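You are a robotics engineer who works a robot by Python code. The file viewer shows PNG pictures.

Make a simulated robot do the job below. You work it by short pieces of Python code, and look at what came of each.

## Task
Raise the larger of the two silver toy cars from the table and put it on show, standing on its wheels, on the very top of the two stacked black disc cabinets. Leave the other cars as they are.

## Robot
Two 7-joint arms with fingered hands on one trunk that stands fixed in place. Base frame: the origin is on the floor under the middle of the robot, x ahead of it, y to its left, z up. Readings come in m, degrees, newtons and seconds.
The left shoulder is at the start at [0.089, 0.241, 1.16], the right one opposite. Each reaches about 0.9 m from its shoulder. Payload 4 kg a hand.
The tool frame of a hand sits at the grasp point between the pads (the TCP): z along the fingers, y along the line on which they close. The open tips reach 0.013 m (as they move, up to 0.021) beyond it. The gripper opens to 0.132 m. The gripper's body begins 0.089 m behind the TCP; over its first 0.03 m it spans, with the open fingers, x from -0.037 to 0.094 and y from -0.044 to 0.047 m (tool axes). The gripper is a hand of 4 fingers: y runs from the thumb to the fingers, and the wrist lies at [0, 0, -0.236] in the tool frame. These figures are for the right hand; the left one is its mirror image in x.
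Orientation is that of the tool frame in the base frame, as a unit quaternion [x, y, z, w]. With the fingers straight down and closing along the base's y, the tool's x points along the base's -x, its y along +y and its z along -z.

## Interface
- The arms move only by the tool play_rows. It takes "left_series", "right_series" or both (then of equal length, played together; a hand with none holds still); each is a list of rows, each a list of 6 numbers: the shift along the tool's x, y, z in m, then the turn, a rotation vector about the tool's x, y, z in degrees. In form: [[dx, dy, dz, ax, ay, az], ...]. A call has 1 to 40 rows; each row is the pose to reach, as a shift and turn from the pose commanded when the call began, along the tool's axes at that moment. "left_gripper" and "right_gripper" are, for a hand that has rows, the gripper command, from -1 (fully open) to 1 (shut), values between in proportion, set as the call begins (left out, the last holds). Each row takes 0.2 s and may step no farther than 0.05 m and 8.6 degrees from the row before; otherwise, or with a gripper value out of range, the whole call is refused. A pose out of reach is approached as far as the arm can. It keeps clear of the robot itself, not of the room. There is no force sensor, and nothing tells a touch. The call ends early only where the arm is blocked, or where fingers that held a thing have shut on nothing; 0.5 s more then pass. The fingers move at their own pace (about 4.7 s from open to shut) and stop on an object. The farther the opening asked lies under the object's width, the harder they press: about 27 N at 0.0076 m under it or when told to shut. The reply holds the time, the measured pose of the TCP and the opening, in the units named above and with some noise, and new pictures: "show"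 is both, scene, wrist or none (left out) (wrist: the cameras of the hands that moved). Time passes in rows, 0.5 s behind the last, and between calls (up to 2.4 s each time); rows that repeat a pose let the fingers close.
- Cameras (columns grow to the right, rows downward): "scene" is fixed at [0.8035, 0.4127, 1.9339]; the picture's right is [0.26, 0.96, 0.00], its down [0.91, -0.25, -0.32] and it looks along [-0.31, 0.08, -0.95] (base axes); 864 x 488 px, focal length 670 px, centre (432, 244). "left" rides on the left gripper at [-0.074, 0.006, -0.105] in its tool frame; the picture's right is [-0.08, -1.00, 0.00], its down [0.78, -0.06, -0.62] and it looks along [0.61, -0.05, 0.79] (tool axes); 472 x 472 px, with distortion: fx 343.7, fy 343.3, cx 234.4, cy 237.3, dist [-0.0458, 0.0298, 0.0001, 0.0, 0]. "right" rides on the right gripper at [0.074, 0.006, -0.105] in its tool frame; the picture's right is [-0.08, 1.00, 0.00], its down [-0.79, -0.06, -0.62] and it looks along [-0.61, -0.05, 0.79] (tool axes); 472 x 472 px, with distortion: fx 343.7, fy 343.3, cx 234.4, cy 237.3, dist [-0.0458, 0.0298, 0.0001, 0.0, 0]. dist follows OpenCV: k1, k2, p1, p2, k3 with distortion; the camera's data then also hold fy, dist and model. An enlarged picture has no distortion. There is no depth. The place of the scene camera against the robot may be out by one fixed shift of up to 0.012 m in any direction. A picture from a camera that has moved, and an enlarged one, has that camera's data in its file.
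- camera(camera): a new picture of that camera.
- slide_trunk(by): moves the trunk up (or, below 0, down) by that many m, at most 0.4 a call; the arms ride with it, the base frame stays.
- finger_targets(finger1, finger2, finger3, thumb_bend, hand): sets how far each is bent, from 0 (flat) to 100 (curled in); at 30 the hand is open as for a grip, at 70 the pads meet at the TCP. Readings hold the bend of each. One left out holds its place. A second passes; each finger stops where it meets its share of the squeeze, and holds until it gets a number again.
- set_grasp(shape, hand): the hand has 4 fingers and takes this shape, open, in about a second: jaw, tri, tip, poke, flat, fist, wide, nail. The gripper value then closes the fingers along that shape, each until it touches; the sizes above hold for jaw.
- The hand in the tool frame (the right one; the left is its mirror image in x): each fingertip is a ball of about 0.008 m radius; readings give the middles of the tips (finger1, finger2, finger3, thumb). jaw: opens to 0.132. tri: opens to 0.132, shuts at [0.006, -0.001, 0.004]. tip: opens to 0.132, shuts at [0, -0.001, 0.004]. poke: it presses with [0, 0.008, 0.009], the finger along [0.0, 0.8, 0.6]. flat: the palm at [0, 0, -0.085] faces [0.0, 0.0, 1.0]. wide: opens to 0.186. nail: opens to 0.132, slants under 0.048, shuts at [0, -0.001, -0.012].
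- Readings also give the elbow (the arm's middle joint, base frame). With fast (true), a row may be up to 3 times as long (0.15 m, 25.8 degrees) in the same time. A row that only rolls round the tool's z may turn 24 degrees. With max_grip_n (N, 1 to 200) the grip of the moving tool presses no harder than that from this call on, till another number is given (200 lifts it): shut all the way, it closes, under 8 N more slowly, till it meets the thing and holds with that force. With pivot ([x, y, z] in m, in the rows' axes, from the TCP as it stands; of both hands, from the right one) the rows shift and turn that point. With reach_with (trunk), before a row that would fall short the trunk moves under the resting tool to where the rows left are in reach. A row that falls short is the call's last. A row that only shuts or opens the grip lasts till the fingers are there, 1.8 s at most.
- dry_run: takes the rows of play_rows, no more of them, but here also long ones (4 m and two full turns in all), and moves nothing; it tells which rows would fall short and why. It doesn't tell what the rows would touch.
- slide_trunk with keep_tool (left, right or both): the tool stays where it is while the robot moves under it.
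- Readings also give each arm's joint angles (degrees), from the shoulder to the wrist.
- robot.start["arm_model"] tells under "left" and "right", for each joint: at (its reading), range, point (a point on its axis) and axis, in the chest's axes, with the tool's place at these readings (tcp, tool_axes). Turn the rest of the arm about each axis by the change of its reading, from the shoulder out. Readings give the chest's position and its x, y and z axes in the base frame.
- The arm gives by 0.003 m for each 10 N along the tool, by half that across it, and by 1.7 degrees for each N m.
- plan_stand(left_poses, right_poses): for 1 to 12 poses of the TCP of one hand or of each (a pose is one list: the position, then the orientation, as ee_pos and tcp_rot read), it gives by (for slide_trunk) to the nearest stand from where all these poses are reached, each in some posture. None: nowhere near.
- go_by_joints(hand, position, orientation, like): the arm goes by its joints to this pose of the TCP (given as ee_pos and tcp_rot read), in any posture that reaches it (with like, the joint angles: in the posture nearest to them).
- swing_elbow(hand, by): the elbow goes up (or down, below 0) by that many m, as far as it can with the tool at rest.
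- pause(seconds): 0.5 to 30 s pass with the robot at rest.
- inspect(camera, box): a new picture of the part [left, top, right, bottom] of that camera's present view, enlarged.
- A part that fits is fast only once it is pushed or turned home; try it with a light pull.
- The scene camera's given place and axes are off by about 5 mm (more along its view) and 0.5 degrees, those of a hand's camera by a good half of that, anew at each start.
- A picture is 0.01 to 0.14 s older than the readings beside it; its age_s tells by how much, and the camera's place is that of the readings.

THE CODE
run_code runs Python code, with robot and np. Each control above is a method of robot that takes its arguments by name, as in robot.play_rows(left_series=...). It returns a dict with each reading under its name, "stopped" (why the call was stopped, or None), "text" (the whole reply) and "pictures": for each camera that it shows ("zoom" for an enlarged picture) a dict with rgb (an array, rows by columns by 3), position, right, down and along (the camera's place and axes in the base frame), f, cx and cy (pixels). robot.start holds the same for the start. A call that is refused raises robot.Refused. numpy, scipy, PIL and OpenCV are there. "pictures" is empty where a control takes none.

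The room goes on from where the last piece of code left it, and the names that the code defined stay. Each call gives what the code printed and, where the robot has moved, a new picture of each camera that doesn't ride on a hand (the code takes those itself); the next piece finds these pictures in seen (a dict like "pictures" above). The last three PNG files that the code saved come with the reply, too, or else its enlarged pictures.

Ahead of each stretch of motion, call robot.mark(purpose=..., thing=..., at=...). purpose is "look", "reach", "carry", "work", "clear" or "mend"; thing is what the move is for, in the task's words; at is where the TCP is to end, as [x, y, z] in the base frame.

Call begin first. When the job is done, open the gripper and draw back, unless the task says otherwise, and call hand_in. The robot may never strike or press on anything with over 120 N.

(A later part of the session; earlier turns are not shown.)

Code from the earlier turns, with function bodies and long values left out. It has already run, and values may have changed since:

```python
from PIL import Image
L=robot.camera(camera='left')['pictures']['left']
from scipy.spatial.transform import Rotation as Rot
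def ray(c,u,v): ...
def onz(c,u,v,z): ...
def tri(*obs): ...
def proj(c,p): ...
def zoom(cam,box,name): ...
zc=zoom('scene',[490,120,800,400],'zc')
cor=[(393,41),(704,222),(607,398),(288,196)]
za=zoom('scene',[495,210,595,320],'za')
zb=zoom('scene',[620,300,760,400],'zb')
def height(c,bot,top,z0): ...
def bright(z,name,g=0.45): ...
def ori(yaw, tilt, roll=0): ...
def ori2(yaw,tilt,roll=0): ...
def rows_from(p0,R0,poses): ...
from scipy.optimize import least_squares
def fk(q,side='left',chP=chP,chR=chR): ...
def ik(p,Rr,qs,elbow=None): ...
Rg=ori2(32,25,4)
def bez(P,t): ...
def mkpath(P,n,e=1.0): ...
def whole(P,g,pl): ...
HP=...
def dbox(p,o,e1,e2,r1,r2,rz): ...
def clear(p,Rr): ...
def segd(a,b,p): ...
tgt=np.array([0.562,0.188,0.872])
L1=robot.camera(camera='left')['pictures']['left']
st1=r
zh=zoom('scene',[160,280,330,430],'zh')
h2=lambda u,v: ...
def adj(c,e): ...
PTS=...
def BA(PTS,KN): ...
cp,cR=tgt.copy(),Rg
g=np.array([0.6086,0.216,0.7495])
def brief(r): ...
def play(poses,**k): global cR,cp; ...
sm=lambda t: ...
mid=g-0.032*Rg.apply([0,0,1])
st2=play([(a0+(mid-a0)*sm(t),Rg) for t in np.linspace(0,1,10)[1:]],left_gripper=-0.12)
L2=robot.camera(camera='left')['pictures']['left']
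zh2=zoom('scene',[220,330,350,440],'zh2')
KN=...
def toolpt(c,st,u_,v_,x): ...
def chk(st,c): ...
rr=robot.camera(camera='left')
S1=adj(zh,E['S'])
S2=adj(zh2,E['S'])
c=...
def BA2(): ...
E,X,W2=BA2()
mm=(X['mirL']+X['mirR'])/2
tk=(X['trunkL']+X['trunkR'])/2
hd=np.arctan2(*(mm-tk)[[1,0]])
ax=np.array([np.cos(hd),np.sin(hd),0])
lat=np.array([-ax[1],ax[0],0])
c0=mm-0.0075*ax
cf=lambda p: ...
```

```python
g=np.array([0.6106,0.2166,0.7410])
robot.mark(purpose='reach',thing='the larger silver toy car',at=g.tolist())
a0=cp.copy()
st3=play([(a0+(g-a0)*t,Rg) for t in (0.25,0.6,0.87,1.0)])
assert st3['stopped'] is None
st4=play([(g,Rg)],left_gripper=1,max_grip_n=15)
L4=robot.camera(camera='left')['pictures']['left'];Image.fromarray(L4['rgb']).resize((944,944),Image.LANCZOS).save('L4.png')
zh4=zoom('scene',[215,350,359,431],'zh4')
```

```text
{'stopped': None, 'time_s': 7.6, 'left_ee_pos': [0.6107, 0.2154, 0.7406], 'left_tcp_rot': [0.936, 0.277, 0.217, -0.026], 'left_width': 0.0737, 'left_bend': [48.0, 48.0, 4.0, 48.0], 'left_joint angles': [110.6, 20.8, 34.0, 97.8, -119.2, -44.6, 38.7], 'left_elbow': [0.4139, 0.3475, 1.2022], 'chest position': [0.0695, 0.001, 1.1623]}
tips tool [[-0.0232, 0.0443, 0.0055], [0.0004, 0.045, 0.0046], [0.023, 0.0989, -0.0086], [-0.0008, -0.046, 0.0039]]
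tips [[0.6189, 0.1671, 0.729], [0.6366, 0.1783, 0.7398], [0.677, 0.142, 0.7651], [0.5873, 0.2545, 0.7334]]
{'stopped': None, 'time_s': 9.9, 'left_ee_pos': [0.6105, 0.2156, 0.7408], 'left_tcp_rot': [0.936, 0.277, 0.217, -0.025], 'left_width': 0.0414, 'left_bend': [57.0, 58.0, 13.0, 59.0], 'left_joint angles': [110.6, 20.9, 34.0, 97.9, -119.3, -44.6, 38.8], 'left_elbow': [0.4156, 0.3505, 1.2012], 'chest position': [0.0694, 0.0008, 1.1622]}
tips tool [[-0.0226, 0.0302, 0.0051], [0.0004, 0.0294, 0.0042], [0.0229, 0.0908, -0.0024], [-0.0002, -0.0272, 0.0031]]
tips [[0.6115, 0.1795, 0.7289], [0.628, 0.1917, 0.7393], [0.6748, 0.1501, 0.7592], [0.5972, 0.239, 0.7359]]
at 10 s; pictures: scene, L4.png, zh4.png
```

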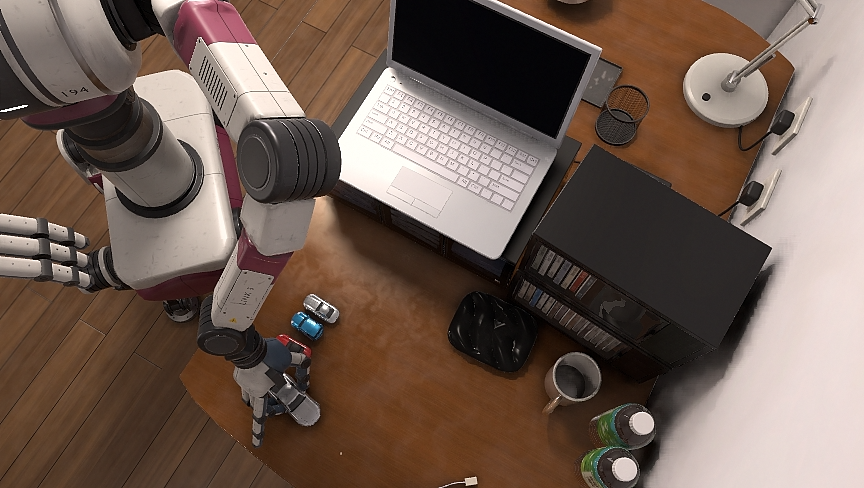

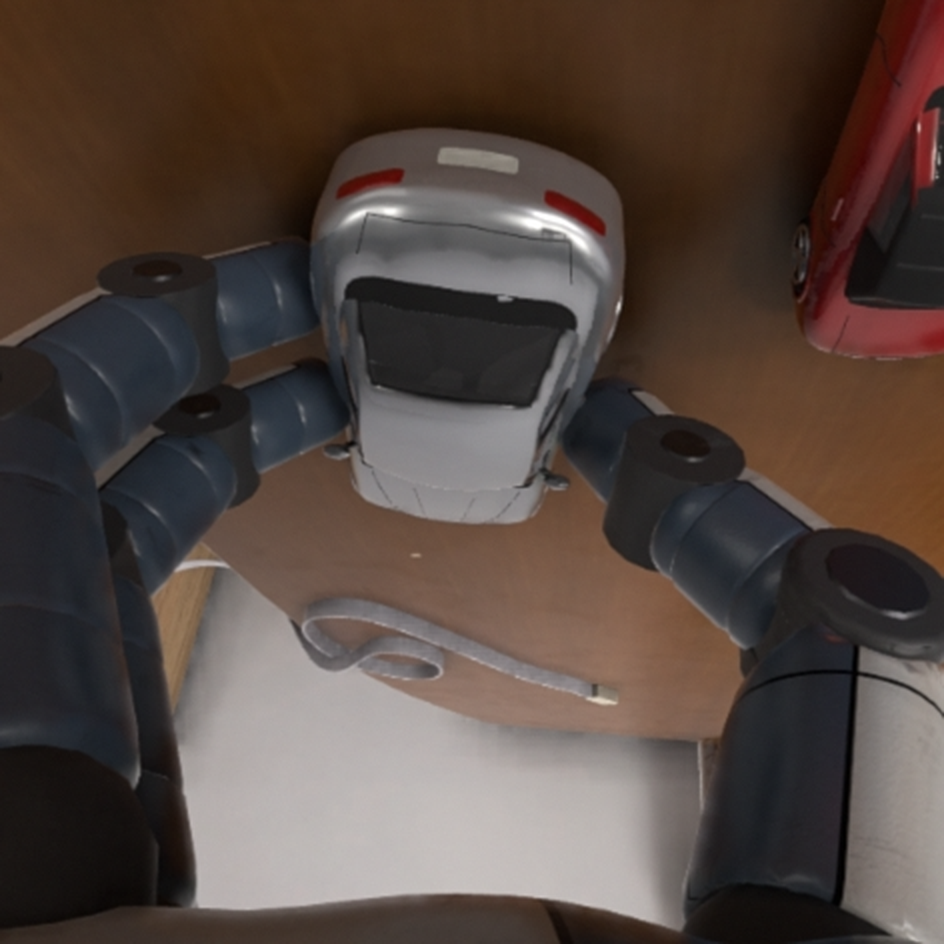

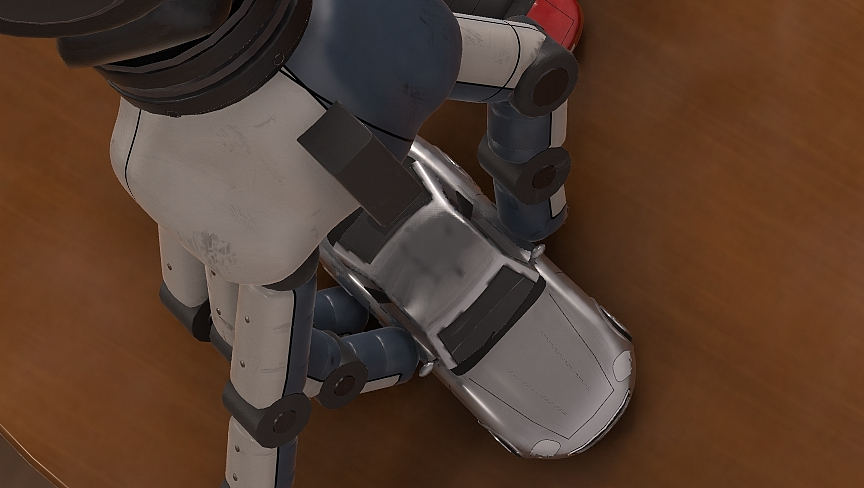

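```python
zcA=adj(zc,E['S']);zbA=adj(zb,E['S']);zaA=adj(za,E['S'])
print(height(zbA,(186,409),(566,235),0.719),height(zaA,(263,381),(380,99),0.719))
P=[onz(zcA,*c,1.067) for c in cor];print(np.round(P,3))
near=(P[0]+P[3])/2;far=(P[1]+P[2])/2;u=(far-near)/np.linalg.norm(far-near)
pl=near+u*0.10;pl[2]=1.067+0.022
robot.mark(purpose='carry',thing='the larger silver toy car',at=pl.tolist())
st5=play([(g+[0,0,dz],Rg) for dz in (0.006,0.018,0.032,0.045)])
L5=robot.camera(camera='left')['pictures']['left'];Image.fromarray(L5['rgb']).resize((944,944),Image.LANCZOS).save('L5.png')
pp=pl+[-0.008,-0.010,0.04]
CP=[cp,cp+[0,0.02,0.16],[0.57,0.38,1.20],pl+[-0.04,-0.17,0.08],pp]
# even steps along the curve, eased at both ends
tt=np.linspace(0,1,400);C=np.array([bez(CP,t) for t in tt]);S_=np.r_[0,np.cumsum(np.linalg.norm(np.diff(C,axis=0),axis=1))]
n=24;v=np.minimum(1,np.minimum(np.arange(1,n+1)/3.5,np.arange(n,0,-1)/5));fr_=np.cumsum(v)/v.sum()
carry=[(bez(CP,np.interp(f*S_[-1],S_,tt)),ori2(32+7.7*f,25,4)) for f in fr_]
CARP=np.array([Rg.inv().apply(c0+a*ax+b*lat+[0,0,0.719]-g) for a in (-0.058,0.058) for b in (-0.025,0.025)])
HP=np.vstack([HP,CARP])
print('len',S_[-1],'max step',S_[-1]/v.sum())
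for p,Rr in carry[::2]+carry[-1:]:print(p.round(3),np.round(clear(p,Rr),3))
Rp=carry[-1][1]
print(robot.dry_run(left_series=rows_from(cp,cR,carry+[(pl-[0,0,0.005],Rp),(pl-0.10*Rp.apply([0,0,1]),Rp)]))['text'])
```

```text
(array([0.7534, 0.8177, 0.719 ]), array([0.751 , 0.8174, 1.0661])) (array([0.5353, 0.6375, 0.719 ]), array([0.5345, 0.6364, 1.0658]))
[[0.428 0.763 1.067]
 [0.643 0.945 1.067]
 [0.751 0.816 1.067]
 [0.535 0.636 1.067]]
{'stopped': None, 'time_s': 11.2, 'left_ee_pos': [0.6105, 0.2167, 0.7868], 'left_tcp_rot': [0.936, 0.277, 0.217, -0.027], 'left_width': 0.0412, 'left_bend': [57.0, 58.0, 18.0, 59.0], 'left_joint angles': [117.2, 22.0, 33.8, 102.3, -114.4, -45.7, 35.8], 'left_elbow': [0.4063, 0.3534, 1.2417], 'chest position': [0.0697, 0.001, 1.1622]}
tips tool [[-0.0226, 0.0302, 0.0051], [0.0008, 0.0277, 0.0055], [0.0228, 0.086, -0.0002], [-0.0002, -0.0272, 0.0031]]
tips [[0.6115, 0.1806, 0.7748], [0.6279, 0.1946, 0.7841], [0.6732, 0.1555, 0.8026], [0.5971, 0.2401, 0.782]]
len 0.7392629150670181 max step 0.035688554520476735
[0.611 0.218 0.796] [0.228 0.468 0.344 0.774]
[0.609 0.229 0.846] [0.219 0.459 0.333 0.824]
[0.603 0.254 0.912] [0.208 0.437 0.308 0.89 ]
[0.595 0.288 0.974] [0.191 0.407 0.274 0.952]
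[0.585 0.331 1.031] [0.189 0.369 0.232 1.009]
[0.574 0.383 1.079] [0.199 0.323 0.181 1.057]
[0.563 0.442 1.116] [0.217 0.272 0.125 1.094]
[0.552 0.508 1.14 ] [0.236 0.22  0.08  1.118]
[0.544 0.578 1.151] [0.244 0.167 0.06  1.129]
[0.541 0.65  1.149] [0.242 0.115 0.052 1.127]
[0.544 0.713 1.139] [0.232 0.081 0.042 1.117]
[0.549 0.747 1.131] [0.226 0.081 0.034 1.109]
[0.55  0.754 1.129] [0.225 0.083 0.032 1.107]
every row is in reach
left fingertips at the last pose, as now bent (base frame): [[0.527, 0.706, 1.168], [0.542, 0.722, 1.177], [0.592, 0.69, 1.195], [0.506, 0.763, 1.175]]
at 11 s; pictures: scene, L5.png
```

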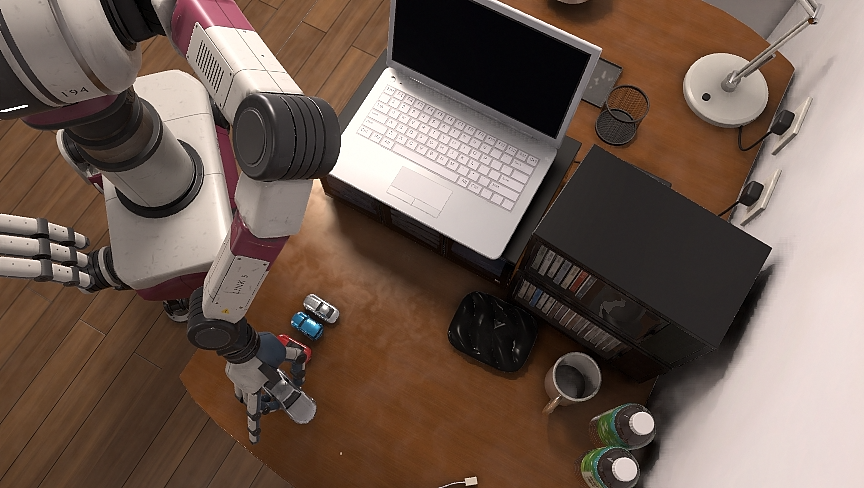

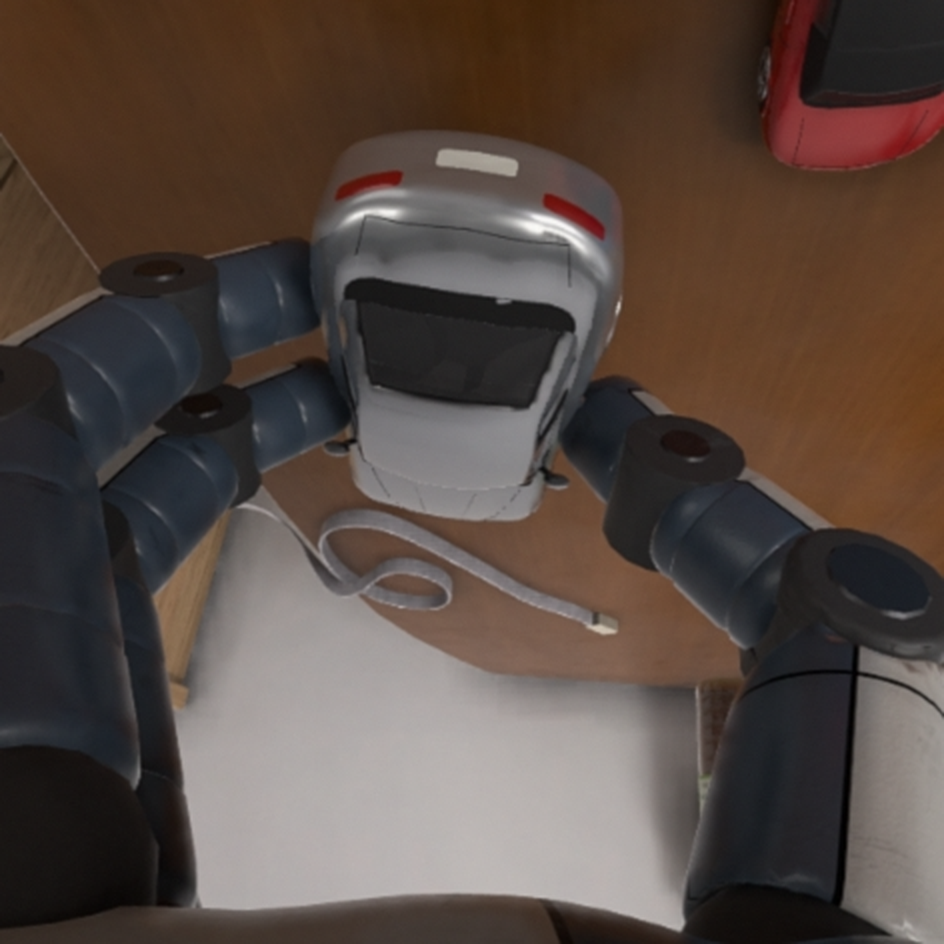

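```python
robot.mark(purpose='carry',thing='the larger silver toy car',at=pl.tolist())
st6=play(carry)
L6=robot.camera(camera='left')['pictures']['left'];Image.fromarray(L6['rgb']).resize((944,944),Image.LANCZOS).save('L6.png')
zh6=zoom('scene',[490,120,800,400],'zh6')
```

```text
{'stopped': 'stopped in row 24 (left hand): the held thing left the tool; the commanded pose is now the measured one', 'time_s': 16.6, 'left_ee_pos': [0.5509, 0.7533, 1.1289], 'left_tcp_rot': [0.915, 0.339, 0.215, -0.041], 'left_width': 0.0243, 'left_bend': [60.0, 68.0, 10.0, 64.0], 'left_joint angles': [146.5, 70.0, 53.1, 51.4, -87.6, -81.1, -72.5], 'left_elbow': [0.1965, 0.5562, 1.2497], 'chest position': [0.0695, 0.0009, 1.1624]}
tips tool [[-0.0233, 0.0241, 0.0038], [-0.0008, 0.0124, 0.0042], [0.0232, 0.094, -0.0042], [0.0002, -0.0147, 0.0005]]
tips [[0.5519, 0.7216, 1.1174], [0.5598, 0.7442, 1.1256], [0.6251, 0.6943, 1.1491], [0.5418, 0.7648, 1.1275]]
time_s: 16.6
left_ee_pos: [0.5509, 0.7533, 1.1289]
left_tcp_rot: [0.915, 0.339, 0.215, -0.041]
left_width: 0.0243
left_shape: tri
left_bend: [60.0, 68.0, 10.0, 64.0]
left_fingertips: [[-0.0233, 0.0241, 0.0038], [-0.0008, 0.0124, 0.0042], [0.0232, 0.094, -0.0042], [0.0002, -0.0147, 0.0005]]
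left_joint angles: [146.5, 70.0, 53.1, 51.4, -87.6, -81.1, -72.5]
left_elbow: [0.1965, 0.5562, 1.2497]
right_ee_pos: [0.4907, 0.0348, 1.2408]
right_tcp_rot: [0.0, 1.0, 0.0, 0.001]
right_width: 0.1319
right_shape: jaw
right_bend: [30.0, 30.0, 30.0, 30.0]
right_fingertips: [[0.023, 0.0738, 0.0049], [-0.0007, 0.074, 0.0053], [-0.0236, 0.0741, 0.0051], [-0.0002, -0.0749, 0.0037]]
right_joint angles: [161.2, -5.5, 47.6, 68.0, -16.4, -89.1, -44.2]
right_elbow: [0.264, -0.1887, 1.4533]
left joints allow a turn about the tool's z of: [100.0, -240.0]
trunk travel left (down, up): [-0.174, 0.177]
chest position: [0.0695, 0.0009, 1.1624]
chest axes: [[0.9887, 0.0, -0.1501], [0.0, 1.0, 0.0], [0.1501, 0.0, 0.9887]]
stopped in row 24 (left hand): the held thing left the tool; the commanded pose is now the measured one
at 17 s; pictures: scene, L6.png, zh6.png
```

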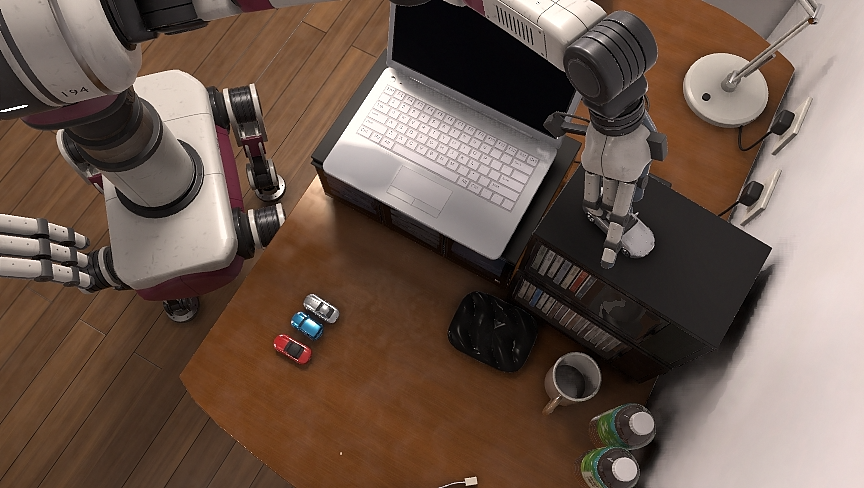

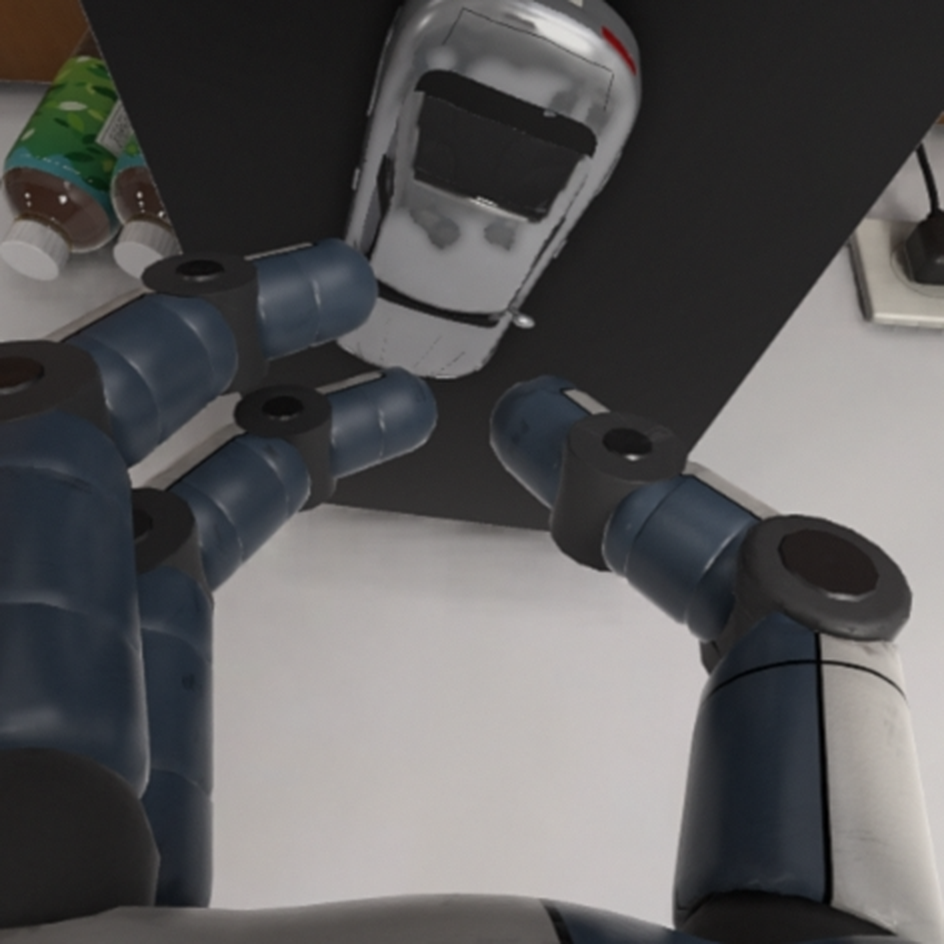

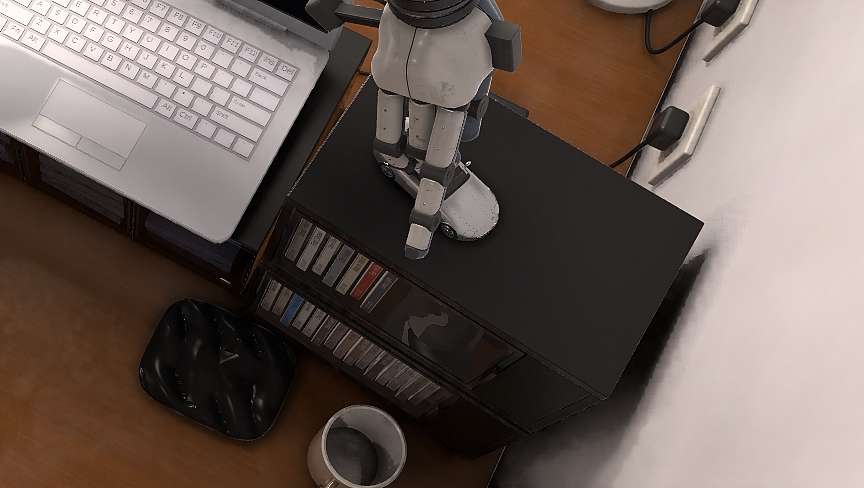

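```python
L7=robot.camera(camera='left')['pictures']['left'];Image.fromarray(L7['rgb']).resize((944,944),Image.LANCZOS).save('L7.png')
zh7=zoom('scene',[550,180,700,280],'zh7')
obs={'mirL':(523,321),'trunkR':(463,9),'trunkL':(613,71),'roofR':(413,178),'roofL':(541,221),'hanR':(357,179),'hanL':(560,250)}
c=adj(L6,E['L']);cb=c0+[0,0,0.719]
def res(x):
    Rr=Rot.from_euler('ZYX',x[3:],degrees=True)
    return np.concatenate([proj(c,x[:3]+Rr.apply([(X[n]-cb)@ax,(X[n]-cb)@lat,(X[n]-cb)[2]]))-h2(*p) for n,p in obs.items()])
s=least_squares(res,[0.55,0.75,1.067,35,0,0]);print(s.x.round(4),s.cost)
print('along, across on the top',(s.x[:3]-near)@u,(s.x[:3]-near)@np.array([-u[1],u[0],0]))
```

```text
[ 0.5598  0.7508  1.0619 24.9567 -0.5971  0.6384] 1.8922463739145574
along, across on the top 0.09252147927430664 -0.011097005211268801
at 17 s; pictures: L7.png, zh7.png
```

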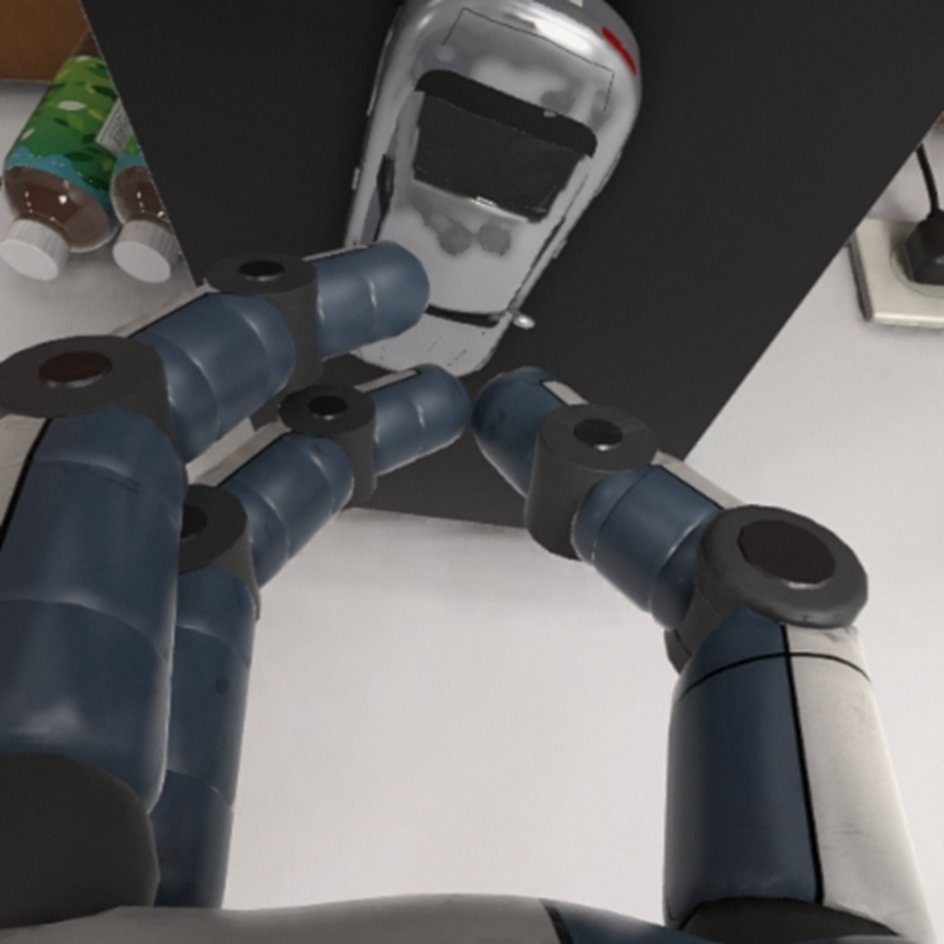

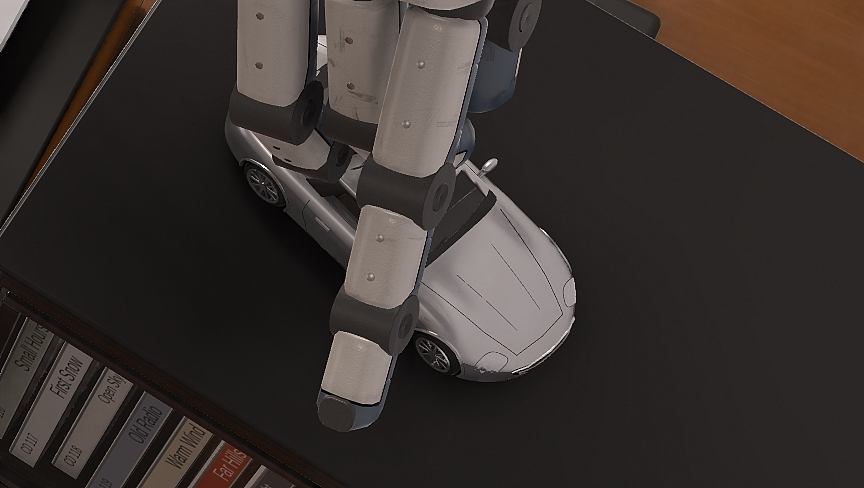

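```python
cp=np.array(st6['left_ee_pos']);cR=Rot.from_quat(st6['left_tcp_rot'])
HP=HP[:9]
end=np.array([0.48,0.58,1.22])
back=[(bez([cp,cp+[-0.025,-0.025,0.07],end],sm(t)),cR) for t in np.linspace(0,1,13)[1:]]
cl=np.min([clear(p,Rr) for p,Rr in back],0);print(cl)
d=robot.dry_run(left_series=rows_from(cp,cR,back))['text'];print(d)
assert d.startswith('every row') and cl.min()>0.02
robot.mark(purpose='clear',thing='the larger silver toy car',at=end.tolist())
st8=play(back,left_gripper=-1)
zf=zoom('scene',[520,135,790,355],'zf')
zf2=zoom('scene',[550,185,700,270],'zf2')
zf3=zoom('scene',[240,270,380,440],'zf3')
```

```text
[0.23597754 0.08264184 0.03768121 1.11262356]
every row is in reach
left fingertips at the last pose, as now bent (base frame): [[0.476, 0.556, 1.206], [0.485, 0.577, 1.215], [0.555, 0.515, 1.246], [0.474, 0.59, 1.216]]
{'stopped': None, 'time_s': 20.1, 'left_ee_pos': [0.4785, 0.5783, 1.218], 'left_tcp_rot': [0.914, 0.339, 0.217, -0.042], 'left_width': 0.132, 'left_bend': [30.0, 29.0, 3.0, 30.0], 'left_joint angles': [157.1, 78.9, 70.5, 93.3, -95.5, -108.7, -41.5], 'left_elbow': [0.147, 0.572, 1.2338], 'chest position': [0.0694, 0.0009, 1.1626]}
tips tool [[-0.0226, 0.0744, 0.0045], [-0.0001, 0.074, 0.0056], [0.0232, 0.1002, -0.0097], [0.0001, -0.0756, 0.0033]]
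tips [[0.5124, 0.5087, 1.2096], [0.5277, 0.5228, 1.2181], [0.5546, 0.5133, 1.2437], [0.4315, 0.637, 1.2097]]
at 20 s; pictures: scene, zf.png, zf2.png, zf3.png
```

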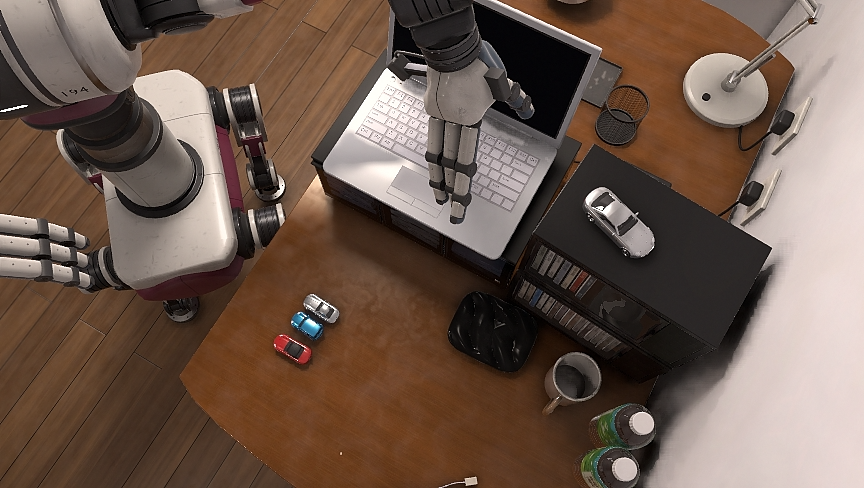

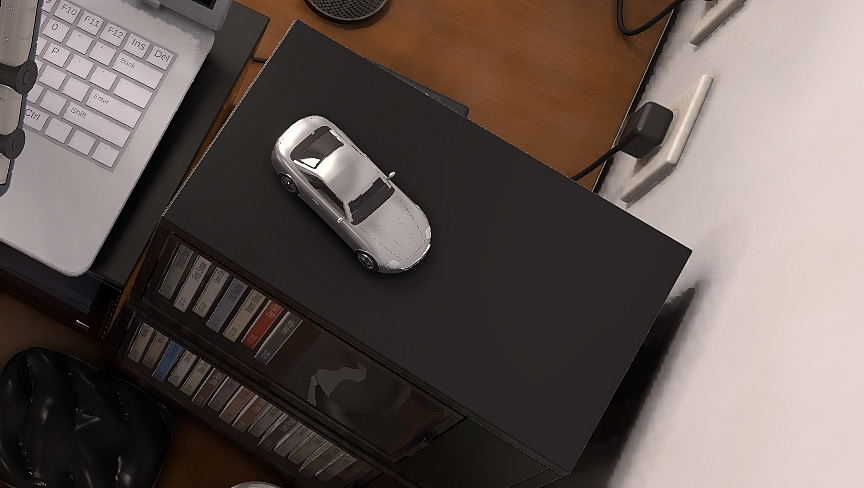

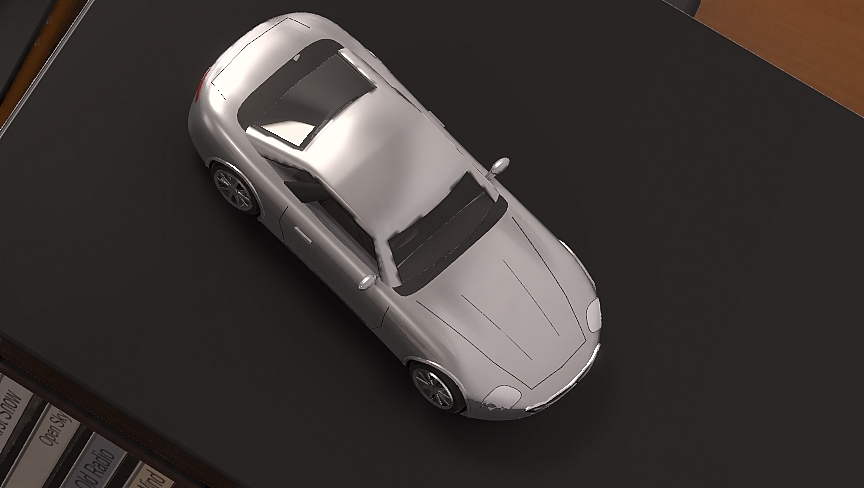

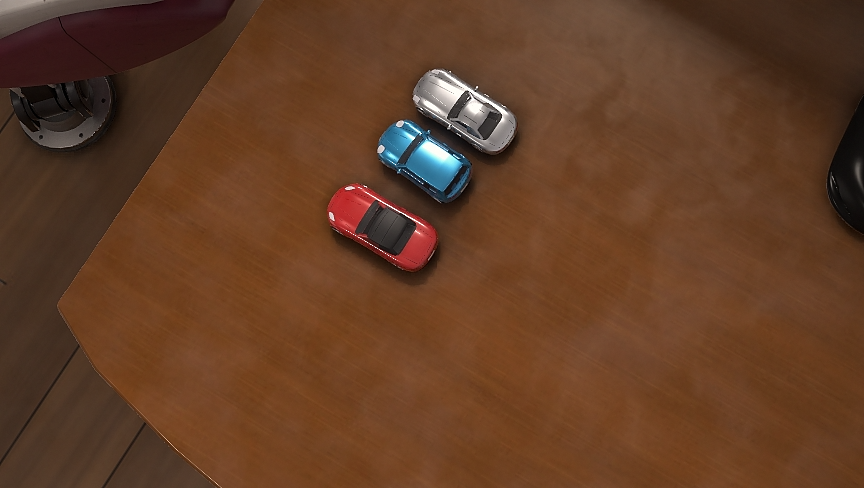

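Request:
hand_in()

```text
Handed in.
```

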